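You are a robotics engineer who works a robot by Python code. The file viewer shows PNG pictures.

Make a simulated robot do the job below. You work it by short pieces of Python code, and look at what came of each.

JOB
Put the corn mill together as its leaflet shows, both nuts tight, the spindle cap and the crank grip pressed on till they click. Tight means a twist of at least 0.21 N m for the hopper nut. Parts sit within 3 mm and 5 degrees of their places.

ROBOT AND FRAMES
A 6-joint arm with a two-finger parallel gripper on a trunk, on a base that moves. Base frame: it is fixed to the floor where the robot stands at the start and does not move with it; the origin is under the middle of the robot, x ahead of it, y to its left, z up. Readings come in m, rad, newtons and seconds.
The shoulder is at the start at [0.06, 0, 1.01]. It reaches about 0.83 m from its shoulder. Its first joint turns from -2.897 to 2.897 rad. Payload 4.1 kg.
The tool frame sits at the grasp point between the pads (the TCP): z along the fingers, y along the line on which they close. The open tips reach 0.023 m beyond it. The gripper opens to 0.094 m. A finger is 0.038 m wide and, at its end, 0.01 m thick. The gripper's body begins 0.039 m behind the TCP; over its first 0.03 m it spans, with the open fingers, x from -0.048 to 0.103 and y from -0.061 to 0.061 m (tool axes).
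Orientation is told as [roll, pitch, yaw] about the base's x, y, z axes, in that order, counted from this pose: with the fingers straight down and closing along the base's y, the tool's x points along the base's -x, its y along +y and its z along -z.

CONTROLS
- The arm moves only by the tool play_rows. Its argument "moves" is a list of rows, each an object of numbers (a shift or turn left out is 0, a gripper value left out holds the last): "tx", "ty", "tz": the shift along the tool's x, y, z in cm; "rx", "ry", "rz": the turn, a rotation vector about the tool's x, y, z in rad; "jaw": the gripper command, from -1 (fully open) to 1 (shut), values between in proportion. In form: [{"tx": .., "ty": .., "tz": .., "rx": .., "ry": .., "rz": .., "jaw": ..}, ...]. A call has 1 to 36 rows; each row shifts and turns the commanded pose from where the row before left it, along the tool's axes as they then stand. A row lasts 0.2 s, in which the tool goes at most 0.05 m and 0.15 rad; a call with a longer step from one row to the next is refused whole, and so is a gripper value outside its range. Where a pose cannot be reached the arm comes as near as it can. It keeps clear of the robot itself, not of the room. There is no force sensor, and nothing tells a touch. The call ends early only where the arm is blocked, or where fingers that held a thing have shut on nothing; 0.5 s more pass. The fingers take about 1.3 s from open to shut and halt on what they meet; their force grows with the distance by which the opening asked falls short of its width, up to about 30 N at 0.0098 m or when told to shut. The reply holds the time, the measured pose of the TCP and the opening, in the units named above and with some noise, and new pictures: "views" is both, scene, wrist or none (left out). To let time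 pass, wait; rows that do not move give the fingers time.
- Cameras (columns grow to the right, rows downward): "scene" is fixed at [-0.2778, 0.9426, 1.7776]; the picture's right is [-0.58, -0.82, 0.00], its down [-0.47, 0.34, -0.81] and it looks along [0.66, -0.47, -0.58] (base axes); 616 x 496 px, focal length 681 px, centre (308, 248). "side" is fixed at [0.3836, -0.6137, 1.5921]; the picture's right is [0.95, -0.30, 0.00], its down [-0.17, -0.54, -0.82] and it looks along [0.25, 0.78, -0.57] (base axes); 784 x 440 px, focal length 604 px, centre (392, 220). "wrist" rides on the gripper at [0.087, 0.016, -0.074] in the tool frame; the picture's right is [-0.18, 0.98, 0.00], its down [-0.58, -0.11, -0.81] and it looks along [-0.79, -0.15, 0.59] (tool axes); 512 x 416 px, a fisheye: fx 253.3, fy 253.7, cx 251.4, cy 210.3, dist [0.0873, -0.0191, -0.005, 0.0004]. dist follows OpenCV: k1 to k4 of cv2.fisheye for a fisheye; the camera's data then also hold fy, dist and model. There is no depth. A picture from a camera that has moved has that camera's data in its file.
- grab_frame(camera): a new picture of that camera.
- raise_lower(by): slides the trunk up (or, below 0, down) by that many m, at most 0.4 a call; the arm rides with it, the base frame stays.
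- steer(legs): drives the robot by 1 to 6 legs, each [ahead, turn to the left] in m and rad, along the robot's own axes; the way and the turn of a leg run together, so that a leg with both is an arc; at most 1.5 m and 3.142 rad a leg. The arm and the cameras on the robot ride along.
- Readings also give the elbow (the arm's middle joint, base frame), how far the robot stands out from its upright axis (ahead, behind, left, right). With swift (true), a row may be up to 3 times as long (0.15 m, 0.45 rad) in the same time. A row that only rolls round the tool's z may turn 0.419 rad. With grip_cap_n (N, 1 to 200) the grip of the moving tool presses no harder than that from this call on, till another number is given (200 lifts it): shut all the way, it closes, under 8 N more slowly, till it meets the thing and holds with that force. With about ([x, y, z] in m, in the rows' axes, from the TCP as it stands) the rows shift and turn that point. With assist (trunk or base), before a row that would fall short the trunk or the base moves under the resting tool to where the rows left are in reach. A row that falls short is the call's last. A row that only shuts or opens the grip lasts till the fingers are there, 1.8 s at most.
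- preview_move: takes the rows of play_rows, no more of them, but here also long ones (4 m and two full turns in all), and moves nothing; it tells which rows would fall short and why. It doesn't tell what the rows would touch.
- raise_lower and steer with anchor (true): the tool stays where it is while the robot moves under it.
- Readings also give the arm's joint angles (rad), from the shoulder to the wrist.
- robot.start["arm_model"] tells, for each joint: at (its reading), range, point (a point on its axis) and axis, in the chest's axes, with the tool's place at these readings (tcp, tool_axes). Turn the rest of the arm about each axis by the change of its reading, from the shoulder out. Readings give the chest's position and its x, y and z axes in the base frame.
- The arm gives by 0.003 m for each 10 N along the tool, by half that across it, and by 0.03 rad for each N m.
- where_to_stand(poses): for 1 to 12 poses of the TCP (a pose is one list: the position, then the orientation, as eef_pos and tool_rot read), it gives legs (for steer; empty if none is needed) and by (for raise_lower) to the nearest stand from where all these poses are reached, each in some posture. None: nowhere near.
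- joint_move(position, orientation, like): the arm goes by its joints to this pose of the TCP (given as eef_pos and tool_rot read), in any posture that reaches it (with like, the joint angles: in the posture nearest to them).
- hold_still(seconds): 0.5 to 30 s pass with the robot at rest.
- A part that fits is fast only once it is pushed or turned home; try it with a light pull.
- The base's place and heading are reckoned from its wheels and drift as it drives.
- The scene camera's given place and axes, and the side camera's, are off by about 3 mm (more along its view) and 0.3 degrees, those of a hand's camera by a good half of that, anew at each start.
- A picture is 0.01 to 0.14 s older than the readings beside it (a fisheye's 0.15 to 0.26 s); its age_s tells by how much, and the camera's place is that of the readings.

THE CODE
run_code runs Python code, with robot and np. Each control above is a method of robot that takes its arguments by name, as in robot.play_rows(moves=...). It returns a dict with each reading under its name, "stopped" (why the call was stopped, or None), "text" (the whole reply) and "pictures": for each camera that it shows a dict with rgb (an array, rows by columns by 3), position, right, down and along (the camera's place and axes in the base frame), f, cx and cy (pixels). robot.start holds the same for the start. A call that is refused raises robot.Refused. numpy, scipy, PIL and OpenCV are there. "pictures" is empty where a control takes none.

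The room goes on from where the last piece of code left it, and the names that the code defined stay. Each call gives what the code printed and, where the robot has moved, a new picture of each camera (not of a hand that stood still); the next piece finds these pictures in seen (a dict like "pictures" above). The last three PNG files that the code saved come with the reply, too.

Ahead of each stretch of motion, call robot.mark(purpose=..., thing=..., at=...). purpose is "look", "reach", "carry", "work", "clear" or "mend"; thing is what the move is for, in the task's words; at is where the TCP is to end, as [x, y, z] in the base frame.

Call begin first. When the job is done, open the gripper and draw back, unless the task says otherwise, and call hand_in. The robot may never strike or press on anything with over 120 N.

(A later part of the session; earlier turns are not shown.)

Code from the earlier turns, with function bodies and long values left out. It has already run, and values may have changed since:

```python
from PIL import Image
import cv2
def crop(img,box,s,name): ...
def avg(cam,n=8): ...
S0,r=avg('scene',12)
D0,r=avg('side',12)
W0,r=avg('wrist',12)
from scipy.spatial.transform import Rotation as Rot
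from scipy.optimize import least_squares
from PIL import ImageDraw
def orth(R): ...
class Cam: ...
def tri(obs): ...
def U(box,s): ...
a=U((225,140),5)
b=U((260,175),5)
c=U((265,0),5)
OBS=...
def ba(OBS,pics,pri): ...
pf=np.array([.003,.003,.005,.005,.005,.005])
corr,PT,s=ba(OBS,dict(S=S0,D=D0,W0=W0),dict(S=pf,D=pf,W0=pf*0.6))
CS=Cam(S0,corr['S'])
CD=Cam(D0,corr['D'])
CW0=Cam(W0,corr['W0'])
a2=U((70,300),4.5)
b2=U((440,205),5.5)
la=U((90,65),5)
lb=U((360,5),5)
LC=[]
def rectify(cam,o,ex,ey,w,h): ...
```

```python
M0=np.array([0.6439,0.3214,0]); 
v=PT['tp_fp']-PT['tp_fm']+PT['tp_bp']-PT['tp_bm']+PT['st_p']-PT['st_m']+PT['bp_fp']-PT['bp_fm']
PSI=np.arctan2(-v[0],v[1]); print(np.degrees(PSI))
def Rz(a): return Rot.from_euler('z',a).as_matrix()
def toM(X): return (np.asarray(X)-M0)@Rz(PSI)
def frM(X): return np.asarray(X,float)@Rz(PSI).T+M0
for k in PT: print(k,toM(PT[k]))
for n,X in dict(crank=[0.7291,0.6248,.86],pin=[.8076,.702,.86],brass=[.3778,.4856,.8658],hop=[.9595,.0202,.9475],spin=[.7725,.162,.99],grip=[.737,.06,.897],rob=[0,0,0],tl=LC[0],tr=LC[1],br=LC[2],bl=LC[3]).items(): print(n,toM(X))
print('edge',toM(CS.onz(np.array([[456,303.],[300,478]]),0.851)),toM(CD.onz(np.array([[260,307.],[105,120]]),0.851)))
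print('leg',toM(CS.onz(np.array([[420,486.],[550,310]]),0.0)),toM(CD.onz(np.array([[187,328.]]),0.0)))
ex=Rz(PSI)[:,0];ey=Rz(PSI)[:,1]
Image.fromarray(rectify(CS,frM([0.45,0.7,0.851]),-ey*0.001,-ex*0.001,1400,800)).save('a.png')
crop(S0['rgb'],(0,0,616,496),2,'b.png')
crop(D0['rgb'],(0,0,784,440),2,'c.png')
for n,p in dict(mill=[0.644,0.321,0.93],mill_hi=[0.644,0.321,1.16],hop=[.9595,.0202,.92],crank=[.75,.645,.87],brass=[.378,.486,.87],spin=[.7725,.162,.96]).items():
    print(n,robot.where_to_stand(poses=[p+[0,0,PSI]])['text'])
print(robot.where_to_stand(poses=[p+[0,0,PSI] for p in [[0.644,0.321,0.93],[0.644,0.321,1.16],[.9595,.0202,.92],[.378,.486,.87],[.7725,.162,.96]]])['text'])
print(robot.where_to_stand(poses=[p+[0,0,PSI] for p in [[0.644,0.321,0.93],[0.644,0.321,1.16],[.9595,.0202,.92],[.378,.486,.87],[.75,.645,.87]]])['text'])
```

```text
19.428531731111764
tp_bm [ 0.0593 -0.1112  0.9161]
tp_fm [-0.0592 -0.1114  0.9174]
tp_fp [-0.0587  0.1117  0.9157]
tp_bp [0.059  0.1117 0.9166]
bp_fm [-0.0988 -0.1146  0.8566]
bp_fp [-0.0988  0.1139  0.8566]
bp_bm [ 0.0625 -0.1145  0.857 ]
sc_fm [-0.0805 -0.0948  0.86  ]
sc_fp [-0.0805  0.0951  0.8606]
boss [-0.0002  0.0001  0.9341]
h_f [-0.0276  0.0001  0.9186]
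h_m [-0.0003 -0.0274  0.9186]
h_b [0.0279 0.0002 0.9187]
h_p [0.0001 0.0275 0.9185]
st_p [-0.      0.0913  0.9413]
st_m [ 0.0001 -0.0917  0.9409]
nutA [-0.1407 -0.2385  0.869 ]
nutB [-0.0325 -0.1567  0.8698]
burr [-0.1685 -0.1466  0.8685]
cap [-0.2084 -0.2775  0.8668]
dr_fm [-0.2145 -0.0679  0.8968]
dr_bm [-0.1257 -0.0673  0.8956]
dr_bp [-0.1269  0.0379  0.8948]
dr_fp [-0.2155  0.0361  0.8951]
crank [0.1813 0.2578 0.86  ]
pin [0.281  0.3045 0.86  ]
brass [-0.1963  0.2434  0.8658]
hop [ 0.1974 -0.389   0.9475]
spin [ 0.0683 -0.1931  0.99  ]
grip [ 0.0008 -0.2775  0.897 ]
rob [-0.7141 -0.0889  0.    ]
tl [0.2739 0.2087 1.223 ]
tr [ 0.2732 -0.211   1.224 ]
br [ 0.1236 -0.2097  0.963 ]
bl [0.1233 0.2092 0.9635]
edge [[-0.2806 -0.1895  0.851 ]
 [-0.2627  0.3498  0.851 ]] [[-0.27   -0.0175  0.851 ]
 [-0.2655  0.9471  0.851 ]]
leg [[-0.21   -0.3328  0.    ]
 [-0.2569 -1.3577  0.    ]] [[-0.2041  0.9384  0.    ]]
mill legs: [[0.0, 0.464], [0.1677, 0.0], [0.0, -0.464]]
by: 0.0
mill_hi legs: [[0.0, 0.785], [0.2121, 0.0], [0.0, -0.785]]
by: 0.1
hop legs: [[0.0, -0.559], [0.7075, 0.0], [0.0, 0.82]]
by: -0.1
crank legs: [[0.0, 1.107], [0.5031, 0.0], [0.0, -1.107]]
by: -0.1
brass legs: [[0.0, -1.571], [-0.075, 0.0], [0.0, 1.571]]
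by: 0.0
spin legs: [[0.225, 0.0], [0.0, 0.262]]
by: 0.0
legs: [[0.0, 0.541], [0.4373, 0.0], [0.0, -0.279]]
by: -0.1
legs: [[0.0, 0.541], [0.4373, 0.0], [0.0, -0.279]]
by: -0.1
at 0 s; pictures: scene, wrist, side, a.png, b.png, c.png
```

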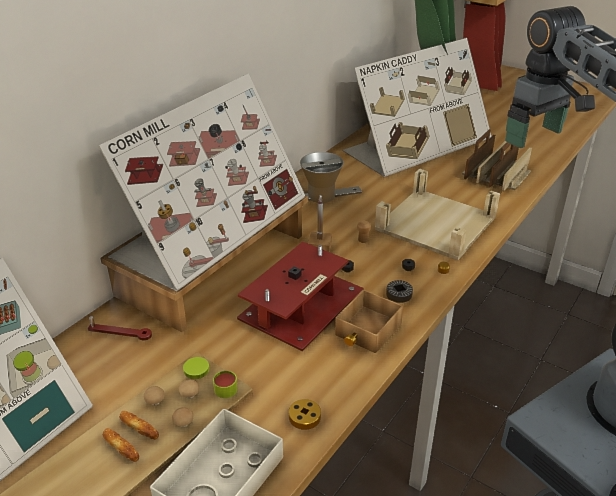

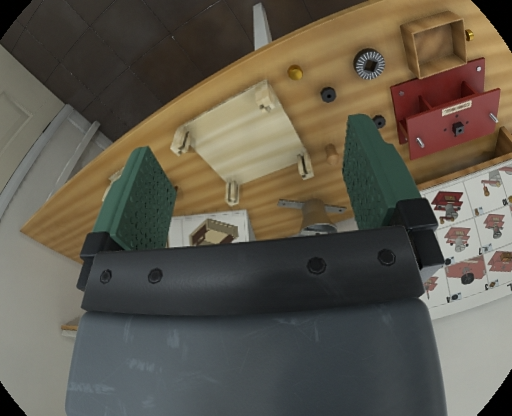

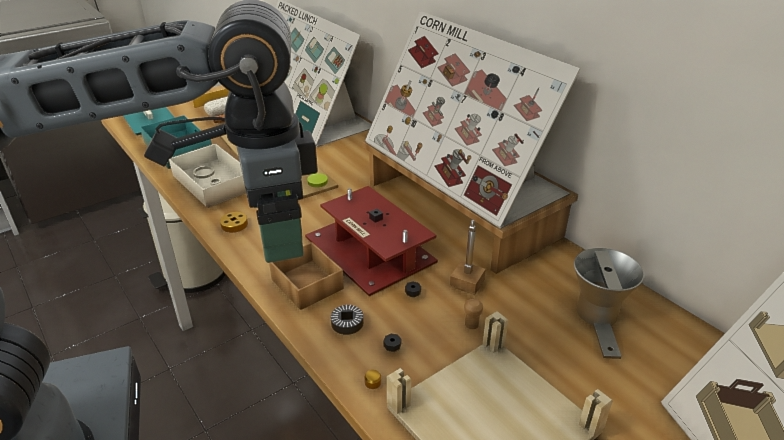

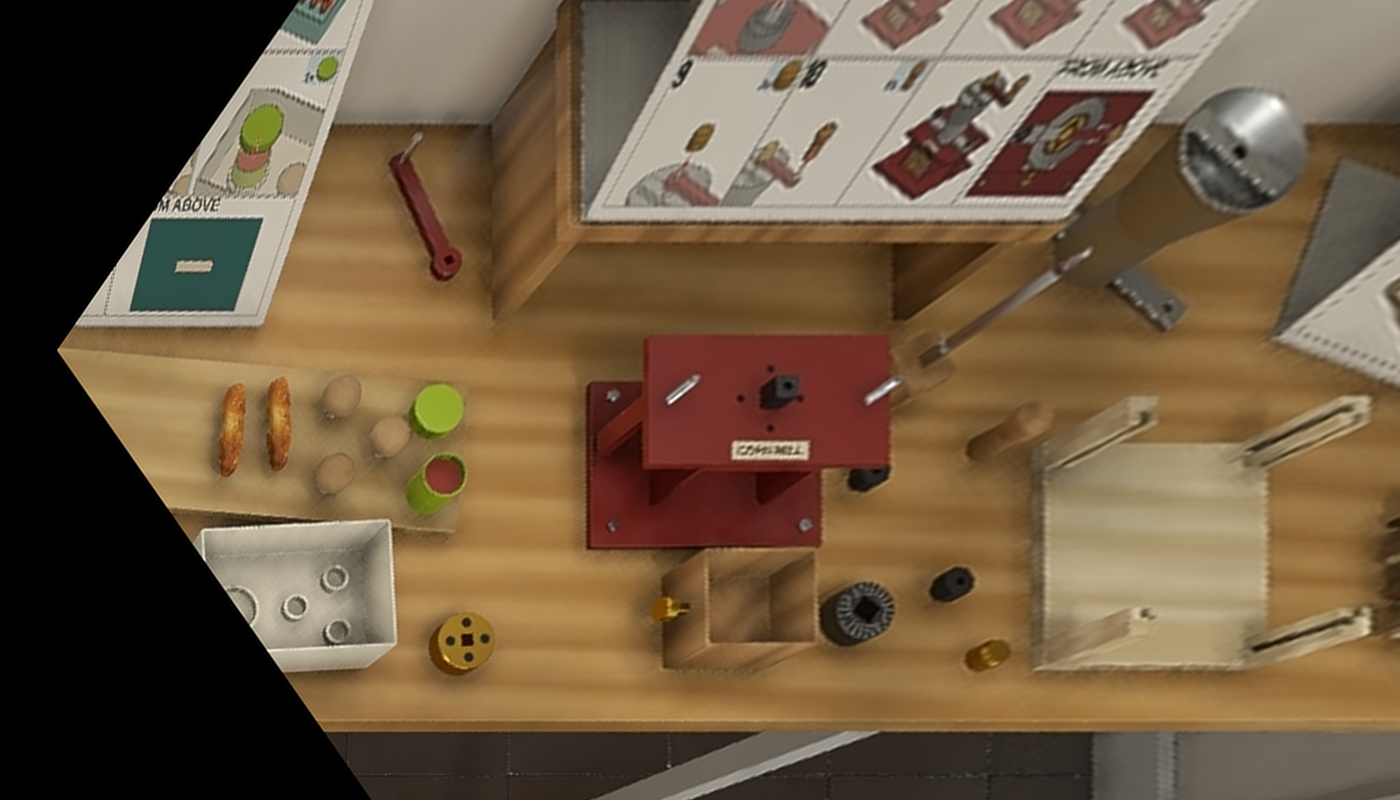

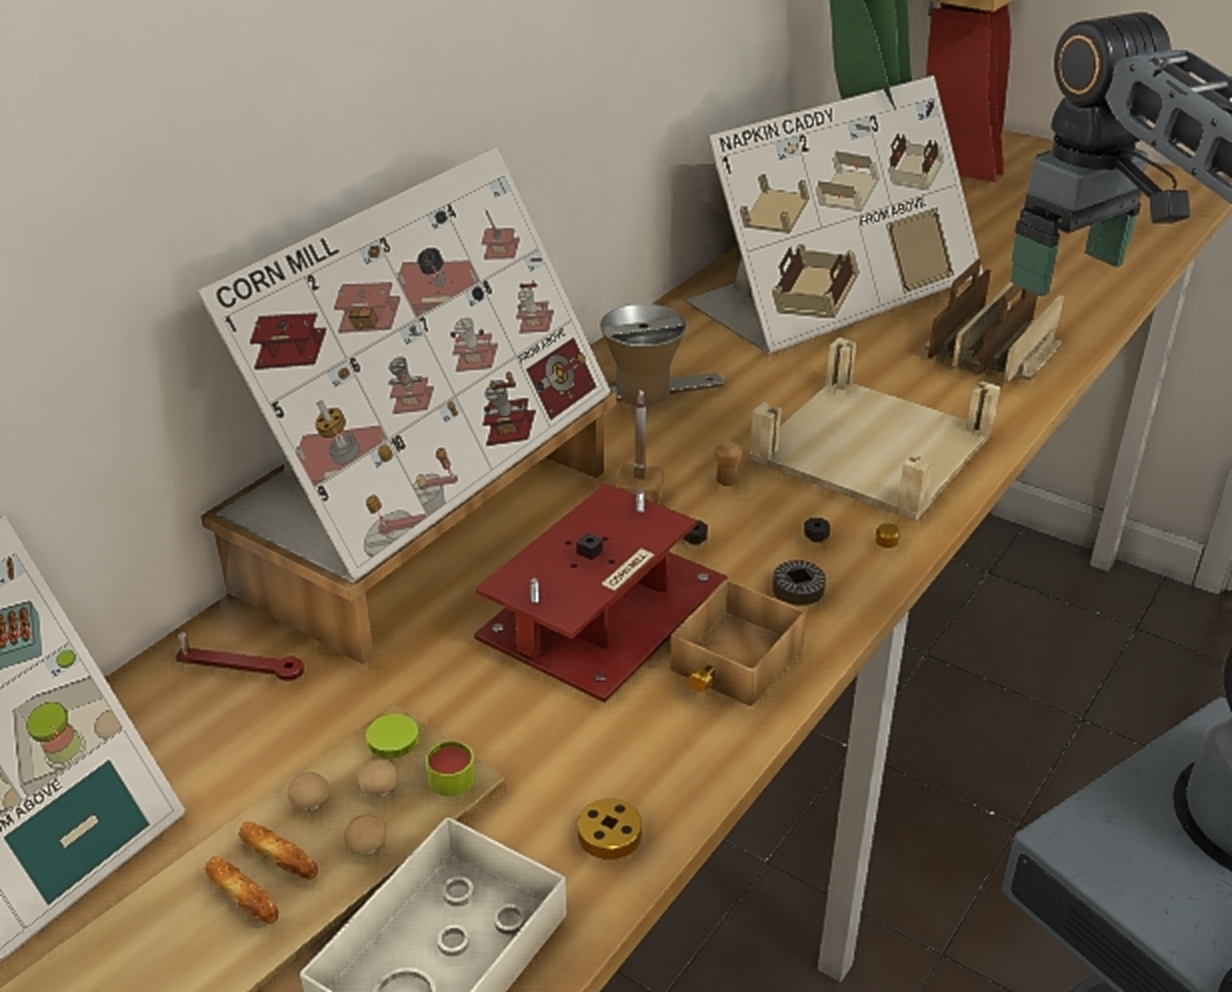

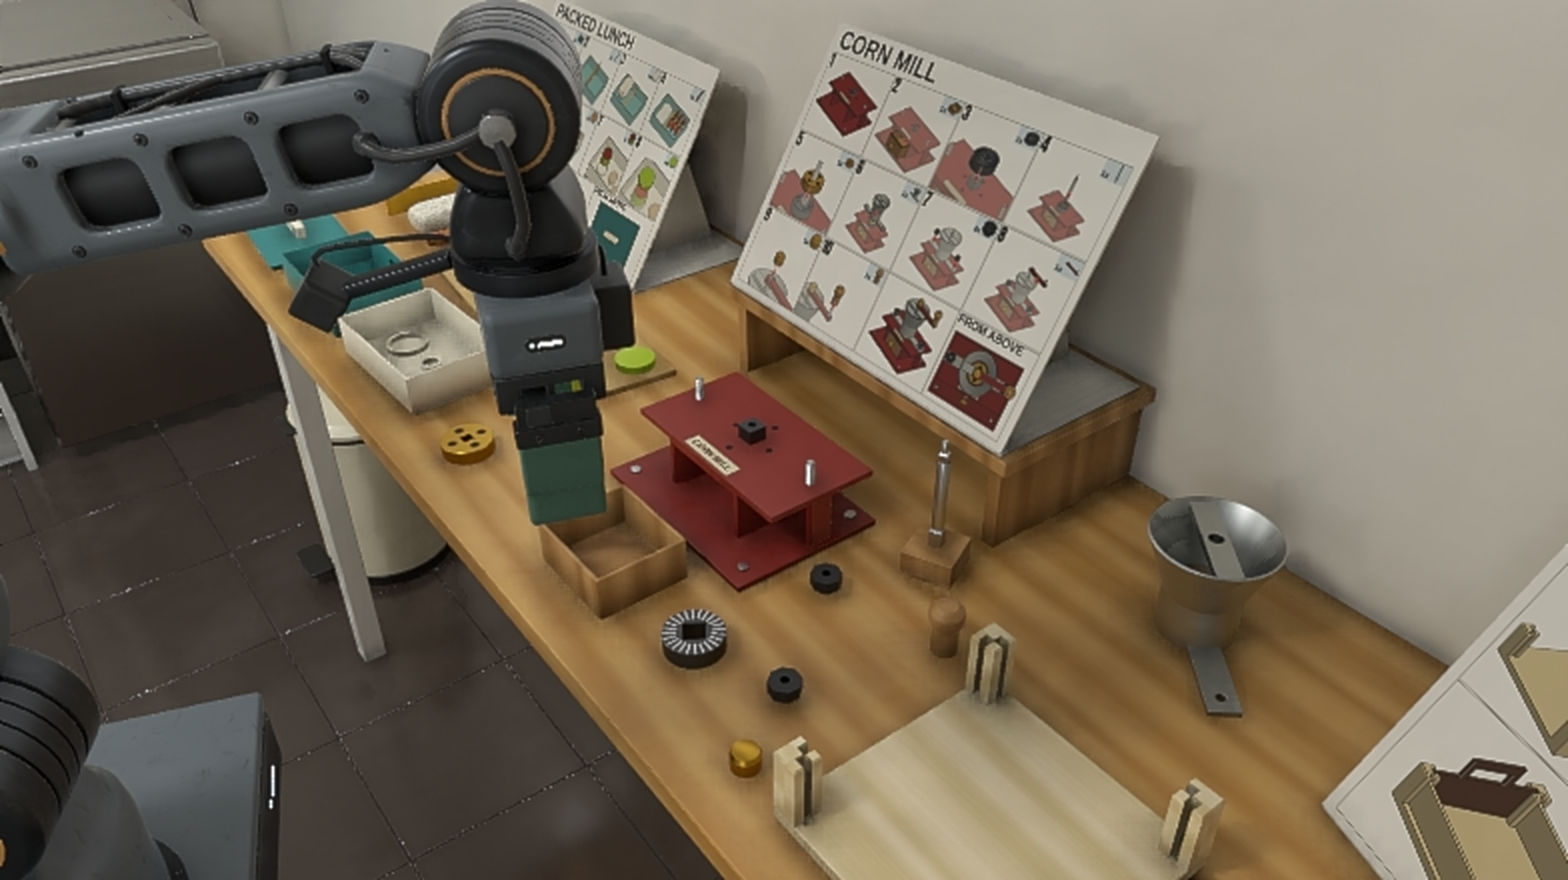

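```python
crop(S0['rgb'],(400,280,616,496),5,'a.png')
crop(D0['rgb'],(0,280,220,440),5,'b.png')
print(tri([(CS,np.array([508,418.5])),(CD,np.array([130,347.]))]))
for i in range(4):
    r=robot.grab_frame(camera='wrist'); p=r['pictures']['wrist']; print(p['position'],p['right'],p['along'],r.keys())
print('walls',toM(CD.onz(np.array([b(385,332),b(545,465),b(535,459)]),0.8566)),toM(CS.onz(np.array([a(390,920),a(541,779),a(398,913)]),0.8566)),toM(CW0.onz(np.array([c(770,478),c(780,475),c(986,407),c(997,403)]),0.8566)))
print('knob',toM(tri([(CS,a(622,1002)),(CW0,c(1036,175))])[0]))
```

```text
(array([0.1741, 0.1943, 0.842 ]), array([-0.508 , -0.2587, -0.4427,  0.2814]))
[ 0.3379 -0.0523  1.3064] [ 0.1855  0.9826 -0.0004] [ 0.7922 -0.1497 -0.5916] dict_keys(['stopped', 'text', 'taken', 'pictures'])
[ 0.3379 -0.0523  1.3064] [ 0.1855  0.9826 -0.0004] [ 0.7922 -0.1497 -0.5916] dict_keys(['stopped', 'text', 'taken', 'pictures'])
[ 0.3379 -0.0523  1.3064] [ 0.1855  0.9826 -0.0004] [ 0.7922 -0.1497 -0.5916] dict_keys(['stopped', 'text', 'taken', 'pictures'])
[ 0.3379 -0.0523  1.3064] [ 0.1855  0.9826 -0.0004] [ 0.7922 -0.1497 -0.5916] dict_keys(['stopped', 'text', 'taken', 'pictures'])
walls [[-0.0589  0.0565  0.8566]
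 [-0.0564 -0.0523  0.8566]
 [-0.0574 -0.047   0.8566]] [[-0.0583  0.054   0.8566]
 [-0.059  -0.0556  0.8566]
 [-0.0585  0.0487  0.8566]] [[-0.0576 -0.0557  0.8566]
 [-0.0575 -0.051   0.8566]
 [-0.0581  0.0525  0.8566]
 [-0.0584  0.0584  0.8566]]
knob [-0.1734  0.0635  0.8811]
at 0 s; pictures: a.png, b.png
```

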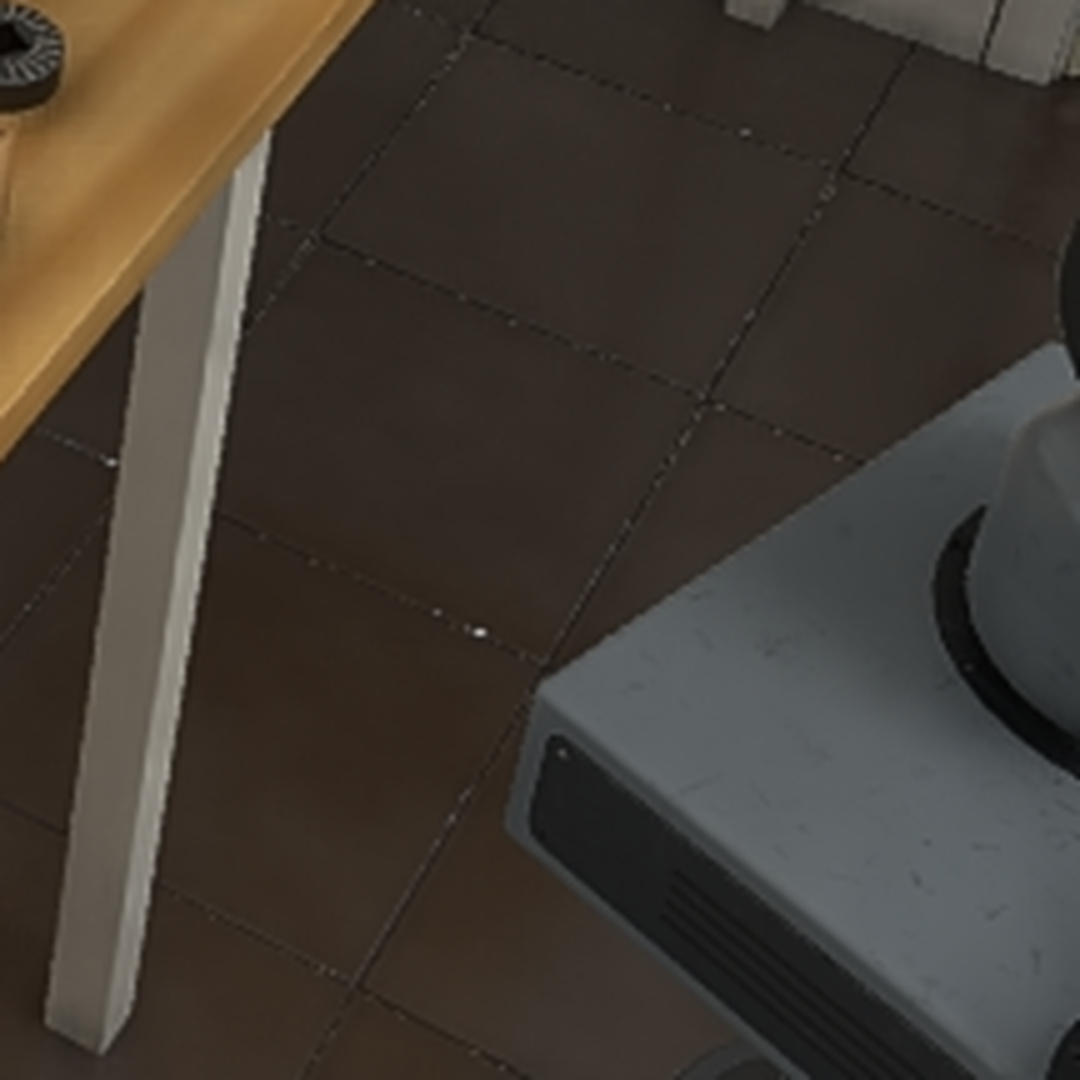

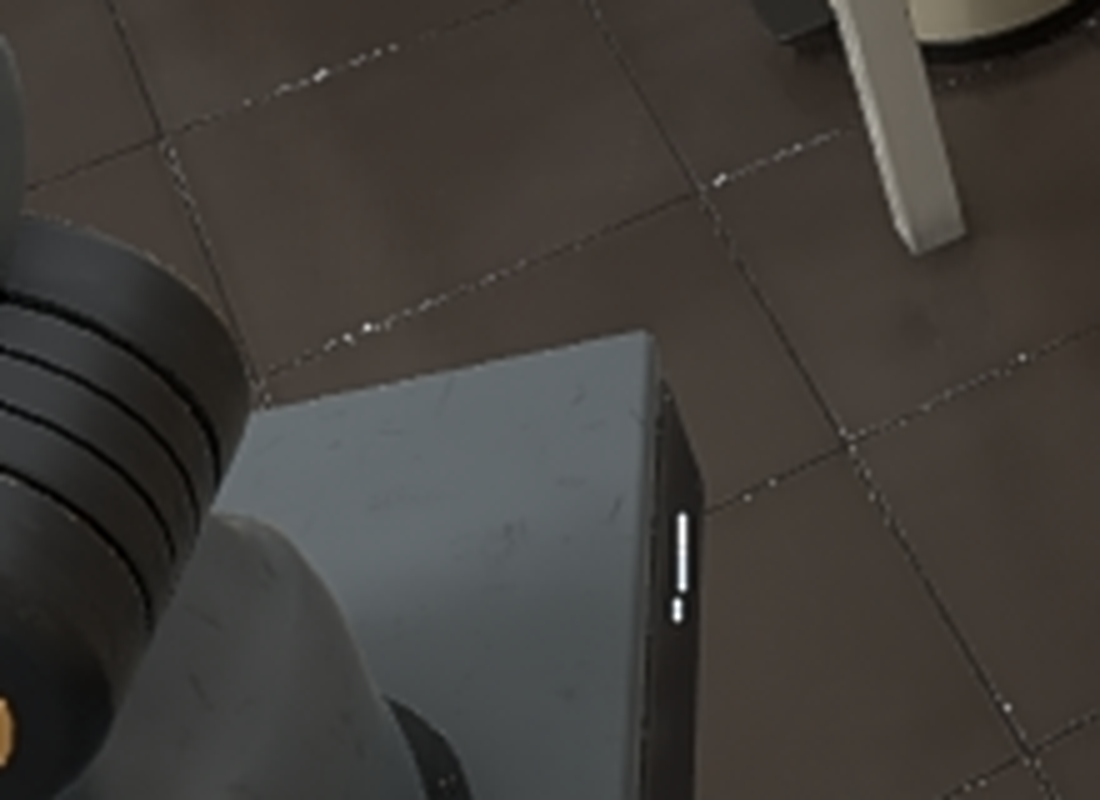

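```python
R0=np.diag([-1.,1,-1])
def rot_of(rpy): return Rot.from_euler('xyz',rpy).as_matrix()@R0
def rpy_of(R): return Rot.from_matrix(R@R0).as_euler('xyz')
robot.mark(purpose='reach',thing='drawer of the corn mill',at=[float(v) for v in frM([-0.107,0.02,1.23])])
r=robot.steer(legs=[[0,float(np.radians(45.4))],[0.135,0],[float(0.27*np.radians(13)),float(-np.radians(13))]])
print(r['text']); print(toM(r['eef_pos']),toM(list(r['robot x, y, heading'][:2])+[0]))
```

```text
time_s: 4.4
eef_pos: [0.5509, 0.2976, 1.2314]
tool_rot: [-0.001, 0.0, 0.542]
grip_width: 0.0943
joint angles: [0.183, 0.024, 0.0, 1.393, 0.0, 1.726, -0.183]
elbow: [0.2414, 0.1833, 1.3235]
trunk travel left (down, up): [-0.44, 0.15]
robot x, y, heading: [0.1509, 0.1362, 0.544]
stands out: [0.473, 0.262, 0.302, 0.268]
chest position: [0.1519, 0.1358, 1.0098]
chest axes: [[0.8562, 0.5166, -0.0002], [-0.5166, 0.8562, 0.0], [0.0001, 0.0001, 1.0]]
[-0.0956  0.0085  1.2314] [-0.5265 -0.0107  0.    ]
at 4 s; pictures: scene, wrist, side
```

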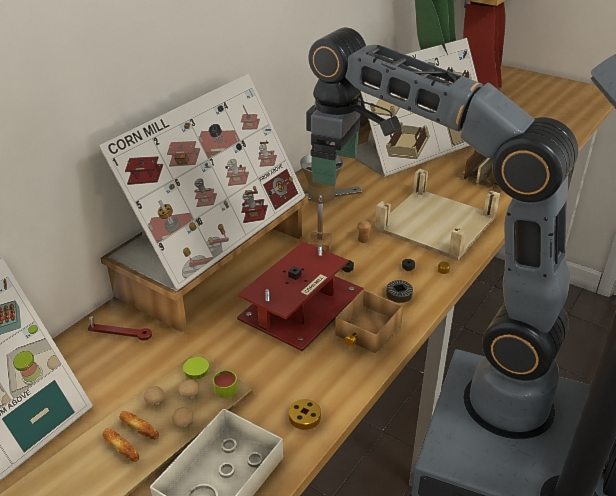

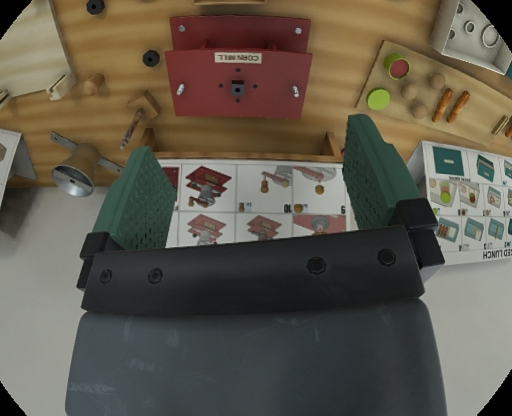

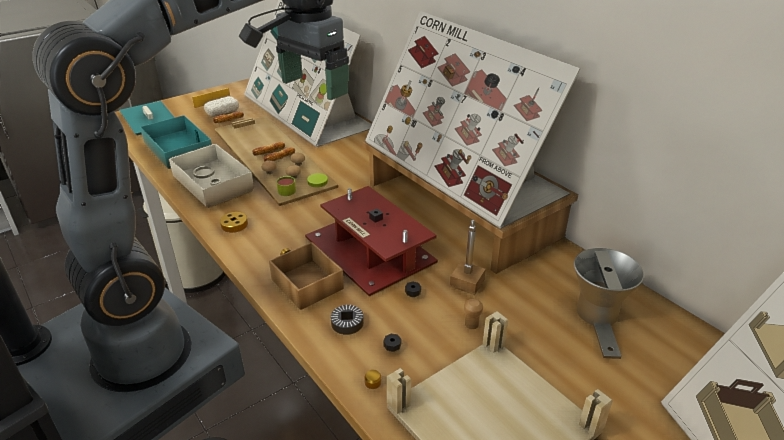

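```python
q=robot.preview_move(moves=[{'tz':0}]); print(q.keys(),q['text'])
rs=[robot.hold_still(seconds=0.5) for i in range(4)]
for x in rs: print(x['eef_pos'],x['tool_rot'],x['joint angles'],x['robot x, y, heading'],x['chest position'],x['time_s'])
W1,_=avg('wrist',10)
Rt=rot_of(rs[-1]['tool_rot']); cw=Cam(W1)
print(Rt.T@(cw.t-rs[-1]['eef_pos']),Rt.T@cw.R)
Rt=rot_of(robot.start['tool_rot']); cw0=Cam(W0)
print(Rt.T@(cw0.t-robot.start['eef_pos']),Rt.T@cw0.R)
def show(cam,box,s,name,pts=(),lines=(),gain=1.0,gamma=1.0,grid=0):
    img=np.clip(255*(np.clip(cam.img*gain,0,255)/255.)**gamma,0,255).astype(np.uint8)
    im=Image.fromarray(img).crop(box); im=im.resize((int(im.width*s),int(im.height*s)),Image.BICUBIC); d=ImageDraw.Draw(im)
    o=np.array(box[:2])
    for X in pts:
        u,v=(cam.proj(X)-o)*s; d.line([u-5,v,u+5,v],fill=(0,255,255)); d.line([u,v-5,u,v+5],fill=(0,255,255))
    cols=[(0,255,0),(0,255,255),(255,0,255),(255,255,0)]
    for i,L in enumerate(lines):
        if isinstance(L,tuple): L,ci=L
        else: ci=0
        uv=(cam.proj(np.asarray(L))-o)*s; d.line([tuple(p) for p in uv],fill=cols[ci])
    im.save(name)
show(cw,(110,0,330,160),6,'a.png',pts=list(PT.values()))
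```

```text
dict_keys(['stopped', 'text', 'every row is in reach', 'pictures']) every row is in reach
[0.5506, 0.2975, 1.2314] [-0.001, 0.0, 0.542] [0.183, 0.024, 0.0, 1.393, 0.0, 1.724, -0.183] [0.1507, 0.1361, 0.544] [0.1516, 0.1357, 1.0098] 4.9
[0.5506, 0.2973, 1.2314] [0.0, 0.0, 0.54] [0.183, 0.024, 0.0, 1.393, 0.0, 1.724, -0.183] [0.1507, 0.1361, 0.544] [0.1516, 0.1356, 1.0098] 5.4
[0.5506, 0.2972, 1.2314] [0.0, 0.0, 0.54] [0.183, 0.024, 0.0, 1.393, 0.0, 1.724, -0.183] [0.1507, 0.1361, 0.544] [0.1516, 0.1356, 1.0098] 5.9
[0.5507, 0.2973, 1.2314] [0.0, 0.0, 0.54] [0.183, 0.024, 0.0, 1.393, 0.0, 1.724, -0.183] [0.1507, 0.1361, 0.544] [0.1516, 0.1356, 1.0098] 6.4
[ 0.0893  0.017  -0.0748] [[-0.1827 -0.5803 -0.7936]
 [ 0.9832 -0.1091 -0.1466]
 [-0.0015 -0.807   0.5905]]
[ 0.0863  0.0158 -0.0738] [[-0.1835 -0.5816 -0.7925]
 [ 0.983  -0.1066 -0.1493]
 [ 0.0024 -0.8064  0.5913]]
at 6 s; pictures: scene, wrist, side, a.png
```

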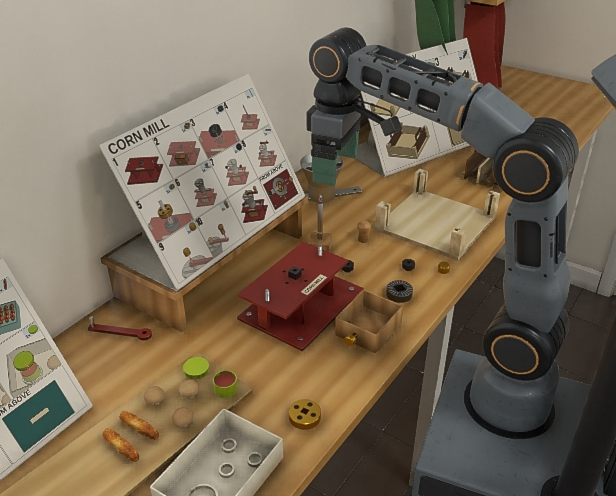

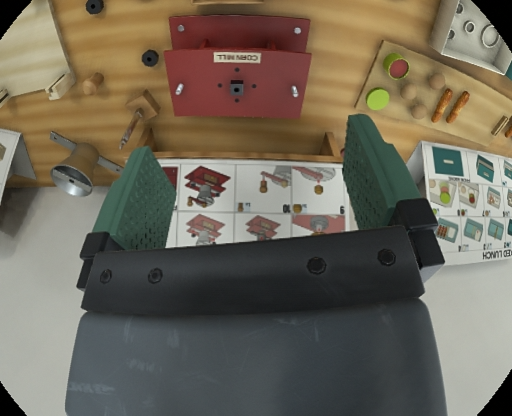

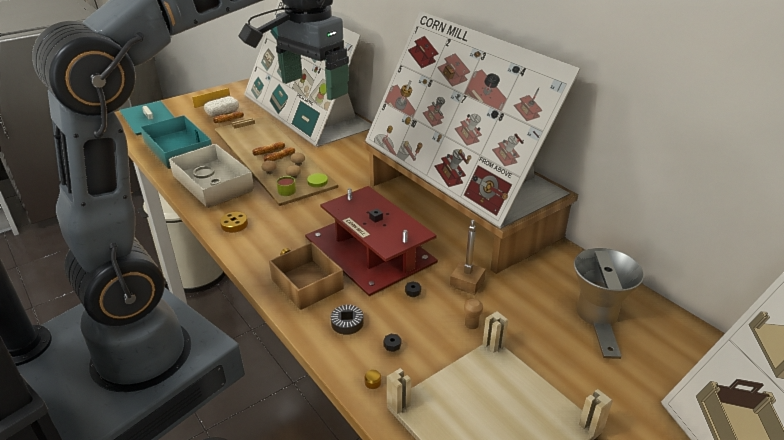

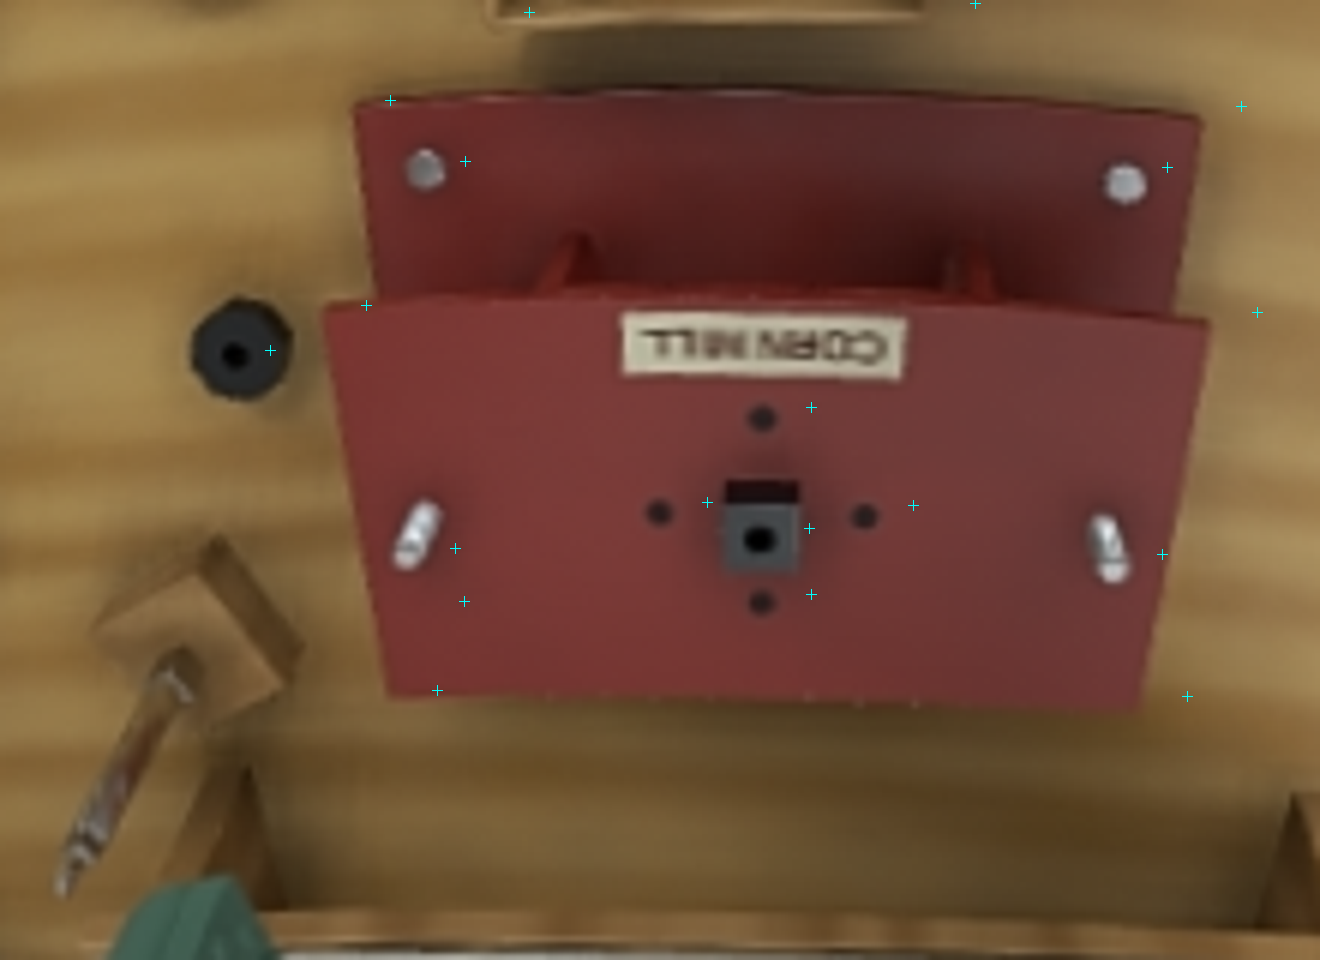

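```python
from scipy.ndimage import map_coordinates, gaussian_filter, gaussian_filter1d
import copy
am=robot.start['arm_model']; Rt0=orth(np.array(am['tool_axes']).T); pt0=np.array(am['tcp'])+[0,0,1.01]
TC_t=Rt0.T@(cw0.t-pt0); TC_R=Rt0.T@cw0.R; print(TC_t,TC_R)
def camM(p,corr=None,odo=(0,0,0)):
    c=Cam(p,corr); A=Rz(odo[2]); c.t=A@toM(c.t)+[odo[0],odo[1],0]; c.R=A@Rz(-PSI)@c.R; return c
def blob(img,uv,r,sign=-1,ch=0):
    g=img[...,ch] if ch<3 else img.mean(-1); uv=np.array(uv,float)
    for it in range(5):
        x0,y0=int(uv[0]-r-2),int(uv[1]-r-2); n=int(2*r+6); x0=max(x0,0);y0=max(y0,0); sub=g[y0:y0+n,x0:x0+n]
        yy,xx=np.mgrid[0:sub.shape[0],0:sub.shape[1]]; xx=xx+x0+.5; yy=yy+y0+.5; d=np.hypot(xx-uv[0],yy-uv[1])
        bg=np.median(sub[(d>r-0.5)&(d<r+1)]); w=sign*(sub-bg); w=np.clip(w-0.2*w[d<r].max(),0,None)*(d<r)
        uv=np.array([(w*xx).sum(),(w*yy).sum()])/w.sum()
    return uv
S1,_=avg('scene',6); D1,_=avg('side',6)
e=U((110,0),6)
for n,p in dict(tp_fm=(324,309),tp_fp=(1211,323),tp_bm=(388,697),tp_bp=(1140,712),bp_fm=(355,103),bp_fp=(1203,119),sc_fm=(425,169),sc_fp=(1125,184),boss=(760,539),h_f=(762,418),h_m=(659,512),h_p=(864,516),h_b=(761,603),st_m=(407,556),st_p=(1113,569),nutB=(235,355),dr_bm=(490,24),dr_bp=(926,22)).items(): OBS[n]['W1']=e(*p)
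OBS['spin_top']=dict(S=a(478,279),D=b2(180,86),W1=e(62,888))
OBS['hop']=dict(S=a(483,115),D=b2(925,353),W0=c(265,1169),W1=blob(W1['rgb'],(73,180.5),3.5))
OBS['foot_m']=dict(S=a(648,247),D=b2(936,791),W0=c(95,1021),W1=blob(W1['rgb'],(55.5,138),2.5))
OBS['brass']=dict(S=a2(1056,499),D=np.array([234,219.5]))
PICS=dict(S=S0,D=D0,W0=W0,W1=W1); ST=dict(W0=0,W1=1)
for n in ['h_f','h_m','h_p','h_b']:
    OBS[n]['W1']=blob(W1['rgb'],OBS[n]['W1'],4)
def gba(sig_t=0.0003,sig_r=0.0007,verbose=True):
    names=list(OBS); wn=[k for k in PICS if k[0]=='W' and any(k in o for o in OBS.values())]; ns=max(ST[k] for k in wn)
    def cams(x):
        od=[np.zeros(3)]+[x[18+3*i:21+3*i] for i in range(ns)]; o=18+3*ns
        C={'S':camM(PICS['S'],x[0:6]),'D':camM(PICS['D'],x[6:12])}
        for i,k in enumerate(wn): C[k]=camM(PICS[k],x[12:18]+x[o+6*i:o+6*i+6],od[ST[k]])
        return C,od
    nc=18+3*ns+6*len(wn); C,_=cams(np.zeros(nc))
    X0=[PM[n] if n in PM else tri([(C[k],uv) for k,uv in OBS[n].items()])[0] for n in names]
    idx={k:[i for i,n in enumerate(names) if k in OBS[n]] for k in C}; uvs={k:np.array([OBS[names[i]][k] for i in idx[k]]) for k in C}
    def f(x):
        C,od=cams(x); X=x[nc:].reshape(-1,3)
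        r=[((C[k].proj(X[idx[k]])-uvs[k])/0.3).ravel() for k in C]
        r+=[x[0:6]/pf,x[6:12]/pf,x[12:18]/pf/0.6,x[18:18+3*ns]/0.05,(x[18+3*ns:nc].reshape(-1,6)/([sig_t]*3+[sig_r]*3)).ravel()]
        for grp in LEVEL:
            z=np.array([X[names.index(n),2] for n in grp]); r.append((z-z.mean())/0.0002)
        return np.concatenate(r)
    s=least_squares(f,np.r_[np.zeros(nc),np.ravel(X0)],x_scale=0.001,loss='soft_l1',f_scale=2)
    C,od=cams(s.x); PM.update(zip(names,s.x[nc:].reshape(-1,3)))
    sd=np.sqrt(np.diag(np.linalg.inv(s.jac.T@s.jac)))
    if verbose:
        print('HE',s.x[12:18],'+-',sd[12:18],'odo',od[1:])
        for i,k in enumerate(wn): print(k,s.x[18+3*ns+6*i:24+3*ns+6*i]*1000,'rms',np.sqrt(np.mean((C[k].proj(s.x[nc:].reshape(-1,3)[idx[k]])-uvs[k])**2)).round(2))
    return C,s.x[12:18],od,s.x[0:6],s.x[6:12]
PM={}; LEVEL=[['tp_fm','tp_fp','tp_bm','tp_bp'],['h_f','h_m','h_p','h_b'],['bp_fm','bp_fp','bp_bm'],['sc_fm','sc_fp'],['st_p','st_m']]
C,HE,ODS,cS,cD=gba(); ODO=ODS[-1]
for k in PM: print(k,PM[k])
print(W1['position'],W1['right'],seen['wrist']['position'],seen['wrist']['right'])
```

```text
[ 0.0867  0.0158 -0.074 ] [[-0.1846 -0.5817 -0.7922]
 [ 0.9828 -0.1091 -0.1489]
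 [ 0.0002 -0.806   0.5919]]
HE [ 0.0003 -0.0003  0.0007 -0.0008  0.0046 -0.0028] +- [0.0016 0.0016 0.0023 0.0021 0.0022 0.0017] odo [array([-0.0038,  0.0123,  0.0176])]
W0 [ 0.0067  0.0411 -0.0291 -0.0863  0.277  -0.0294] rms 0.21
W1 [ 0.0004 -0.049   0.0357  0.0449 -0.0735 -0.1071] rms 0.22
tp_bm [ 0.0596 -0.1107  0.9163]
tp_fm [-0.059  -0.1105  0.9164]
tp_fp [-0.0596  0.1125  0.9162]
tp_bp [0.0593 0.113  0.9163]
bp_fm [-0.0989 -0.1135  0.8562]
bp_fp [-0.0991  0.115   0.8562]
bp_bm [ 0.0632 -0.1132  0.8562]
sc_fm [-0.0803 -0.0942  0.8599]
sc_fp [-0.0801  0.096   0.86  ]
boss [-0.0002  0.0009  0.9339]
h_f [-0.0275  0.0009  0.9184]
h_m [-0.0001 -0.0265  0.9184]
h_b [0.0278 0.001  0.9184]
h_p [0.0001 0.0283 0.9184]
st_p [0.     0.0926 0.9409]
st_m [ 0.0003 -0.091   0.9409]
nutA [-0.1403 -0.2378  0.8684]
nutB [-0.0315 -0.1552  0.8684]
burr [-0.1683 -0.1459  0.8681]
cap [-0.208  -0.2769  0.8662]
dr_fm [-0.2144 -0.0673  0.8965]
dr_bm [-0.1251 -0.0663  0.8949]
dr_bp [-0.1262  0.038   0.8943]
dr_fp [-0.2154  0.0368  0.8949]
spin_top [ 0.0689 -0.1924  0.992 ]
hop [ 0.198  -0.388   0.9469]
foot_m [ 0.1384 -0.4586  0.8555]
brass [-0.1965  0.244   0.8654]
[0.4654 0.266  1.3062] [-0.3487  0.9372  0.0015] [0.4654 0.266  1.3062] [-0.3487  0.9372  0.0015]
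at 6 s; pictures: none, as the robot has not moved
```

```python
from scipy.spatial.transform import Slerp
def RY(yaw,tilt=0,roll=0):  # tool rotation in mill frame; tilt>0: fingers point forward (away from camera side)
    return Rz(np.radians(yaw))@Rot.from_euler('y',-np.radians(tilt)).as_matrix()@Rot.from_euler('x',np.radians(roll)).as_matrix()@R0
def ang(R):
    e=np.degrees(rpy_of(R)); return np.array([e[2],-e[1],e[0]]).round(2)
def toolM(p):
    c=camM(p,None,ODO); R=c.R@TC_R.T; return c.t-R@TC_t,R
def m2o(X): return frM(Rz(-ODO[2])@(np.asarray(X,float)-[ODO[0],ODO[1],0]))
def o2m(X): return Rz(ODO[2])@toM(X)+[ODO[0],ODO[1],0]
def jaw(w): return float(np.clip(1-2*w/0.0943,-1,1))
CMD=list(toolM(W1)); JAW=-1.0
def plan(wps,blend=0.5):
    # wps: (pos,R or None,speed m/s[,jaw])
    P=[CMD[0]];Rs=[CMD[1]];T=[0.];J=[JAW]
    for w in wps:
        p=np.array(w[0],float);R=Rs[-1] if w[1] is None else w[1]
        a=np.linalg.norm(Rot.from_matrix(Rs[-1].T@R).as_rotvec())
        T.append(T[-1]+max(np.linalg.norm(p-P[-1])/w[2],a/0.72,0.02));P.append(p);Rs.append(R);J.append(w[3] if len(w)>3 else J[-1])
    P=np.array(P);T=np.array(T);sl=Slerp(T,Rot.from_matrix(Rs))
    n=int(np.ceil((T[-1]+blend)/0.2-1e-6)); ts=np.linspace(0,T[-1]+blend,n+1)[1:]
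    k=np.linspace(-blend,0,21); rows=[];p0,Ra=CMD; path=[]
    for t in ts:
        tt=np.clip(t+k,0,T[-1]); p=np.array([np.interp(tt,T,P[:,i]).mean() for i in range(3)]); R=sl(tt).mean().as_matrix()
        d=Ra.T@(p-p0)*100; rv=Rot.from_matrix(Ra.T@R).as_rotvec()
        row=dict(zip(['tx','ty','tz','rx','ry','rz'],map(float,np.r_[d,rv].round(6))))
        j=J[min(max(int(np.searchsorted(T,t-blend/2)),1),len(J)-1)]
        if any(x!=JAW for x in J): row['jaw']=j
        rows.append(row);p0,Ra=p,R;path.append((p,R))
    return rows,path,J[-1]
def mark(purpose,thing,p): robot.mark(purpose=purpose,thing=thing,at=[float(v) for v in m2o(p)])
def status(r=None):
    p=robot.grab_frame(camera='wrist')['pictures']['wrist']; t,R=toolM(p)
    print('tool',t,ang(R),'err mm',((t-CMD[0])*1000).round(2),'deg',np.degrees(Rot.from_matrix(R@CMD[1].T).as_rotvec()).round(2))
    if r: print('  stopped',r['stopped'],'grip',r['grip_width'],'eef',o2m(r['eef_pos']),'q',r['joint angles'],'trunk',r['trunk travel left (down, up)'],'t',r['time_s'])
    return t,R
def go(wps,purpose=None,thing=None,blend=0.5,at=None,**kw):
    global JAW,LAST
    rows,path,j=plan(wps,blend)
    if len(rows)>36: raise Exception('too many rows %d'%len(rows))
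    pv=robot.preview_move(moves=rows)
    if 'every row is in reach' not in pv['text']: raise Exception(pv['text'])
    if purpose: mark(purpose,thing,path[-1][0] if at is None else at)
    r=robot.play_rows(moves=rows,**kw); CMD[:]=path[-1]; JAW=j; LAST=r
    status(r)
    if r['stopped']: raise Exception(r['text'])
    return r
def grip(j,**kw):
    global JAW,LAST
    r=robot.play_rows(moves=[{'jaw':float(j)}],**kw); JAW=j; LAST=r; status(r); return r
STANCE=1; TOOL={}
def snap(name,n=6):
    p,_=avg('wrist',n); p.pop('all'); PICS[name]=p; ST[name]=STANCE; C[name]=camM(p,HE,ODO); TOOL[name]=toolM(p); return C[name]
def fixed(n=5):
    s,_=avg('scene',n); d,_=avg('side',n); s2=dict(S0);s2['rgb']=s['rgb'];d2=dict(D0);d2['rgb']=d['rgb']; return camM(s2,cS),camM(d2,cD)
print(CMD[0],ang(CMD[1]))
go([([-0.171,0.064,0.945],RY(-90),0.2,jaw(0.045))],'reach','drawer',at=[-0.171,0.064,0.885])
cw=snap('W2'); show(cw,(0,0,512,416),2.5,'a.png',pts=list(PM.values()))
```

```text
[-0.1025  0.0198  1.2323] [12.63  0.11  0.08]
tool [-0.1701  0.0611  0.945 ] [-90.2    0.32   0.14] err mm [ 0.89 -2.88  0.02] deg [-0.32 -0.14 -0.2 ]
  stopped None grip 0.0449 eef [-0.1697  0.0624  0.9457] q [0.031, -0.007, 0.0, 2.318, -0.005, 0.831, 1.766] trunk [-0.44, 0.15] t 9.9
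at 10 s; pictures: scene, wrist, side, a.png
```

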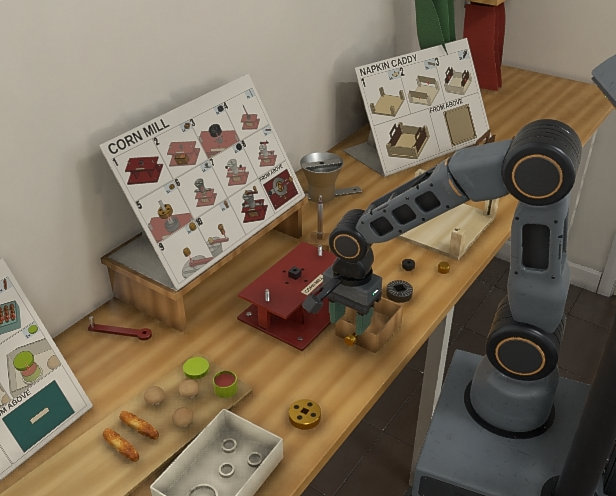

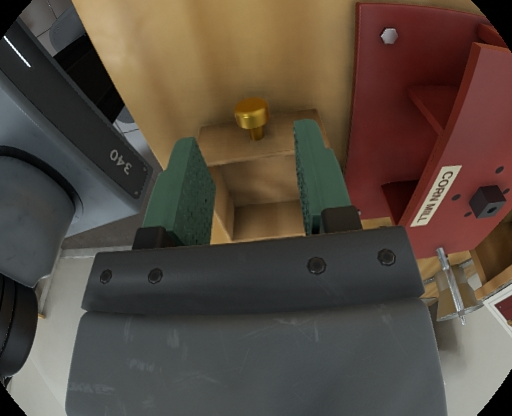

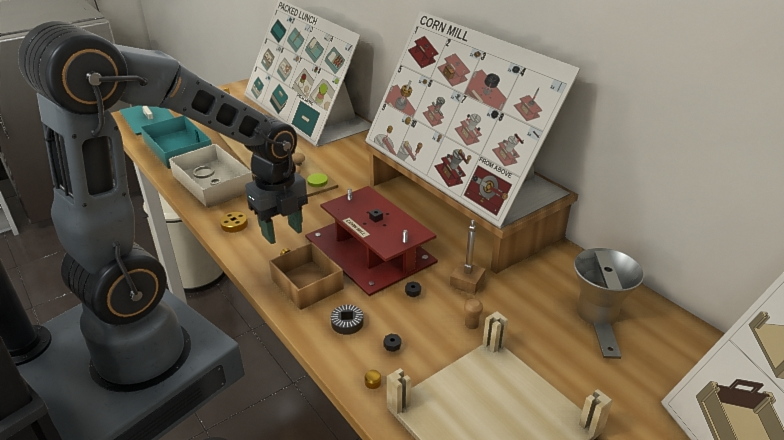

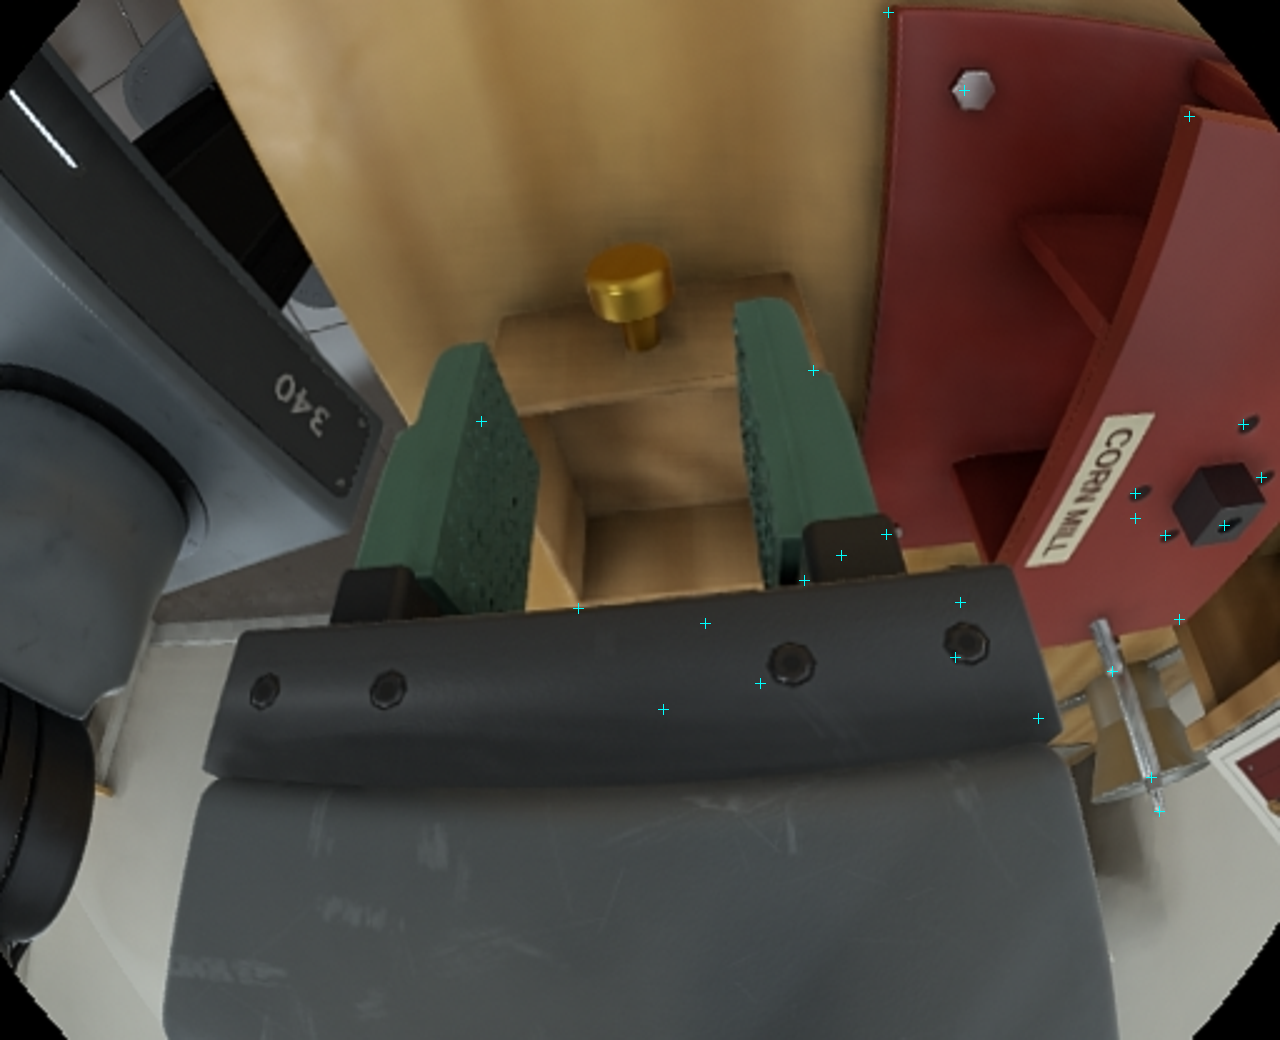

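```python
show(cw,(340,0,512,172),7,'a.png',gamma=0.8)
show(cw,(372,150,512,330),7,'b.png',gamma=0.8)
show(cw,(165,85,345,250),7,'c.png',gamma=0.8)
```

```text
at 10 s; pictures: a.png, b.png, c.png
```

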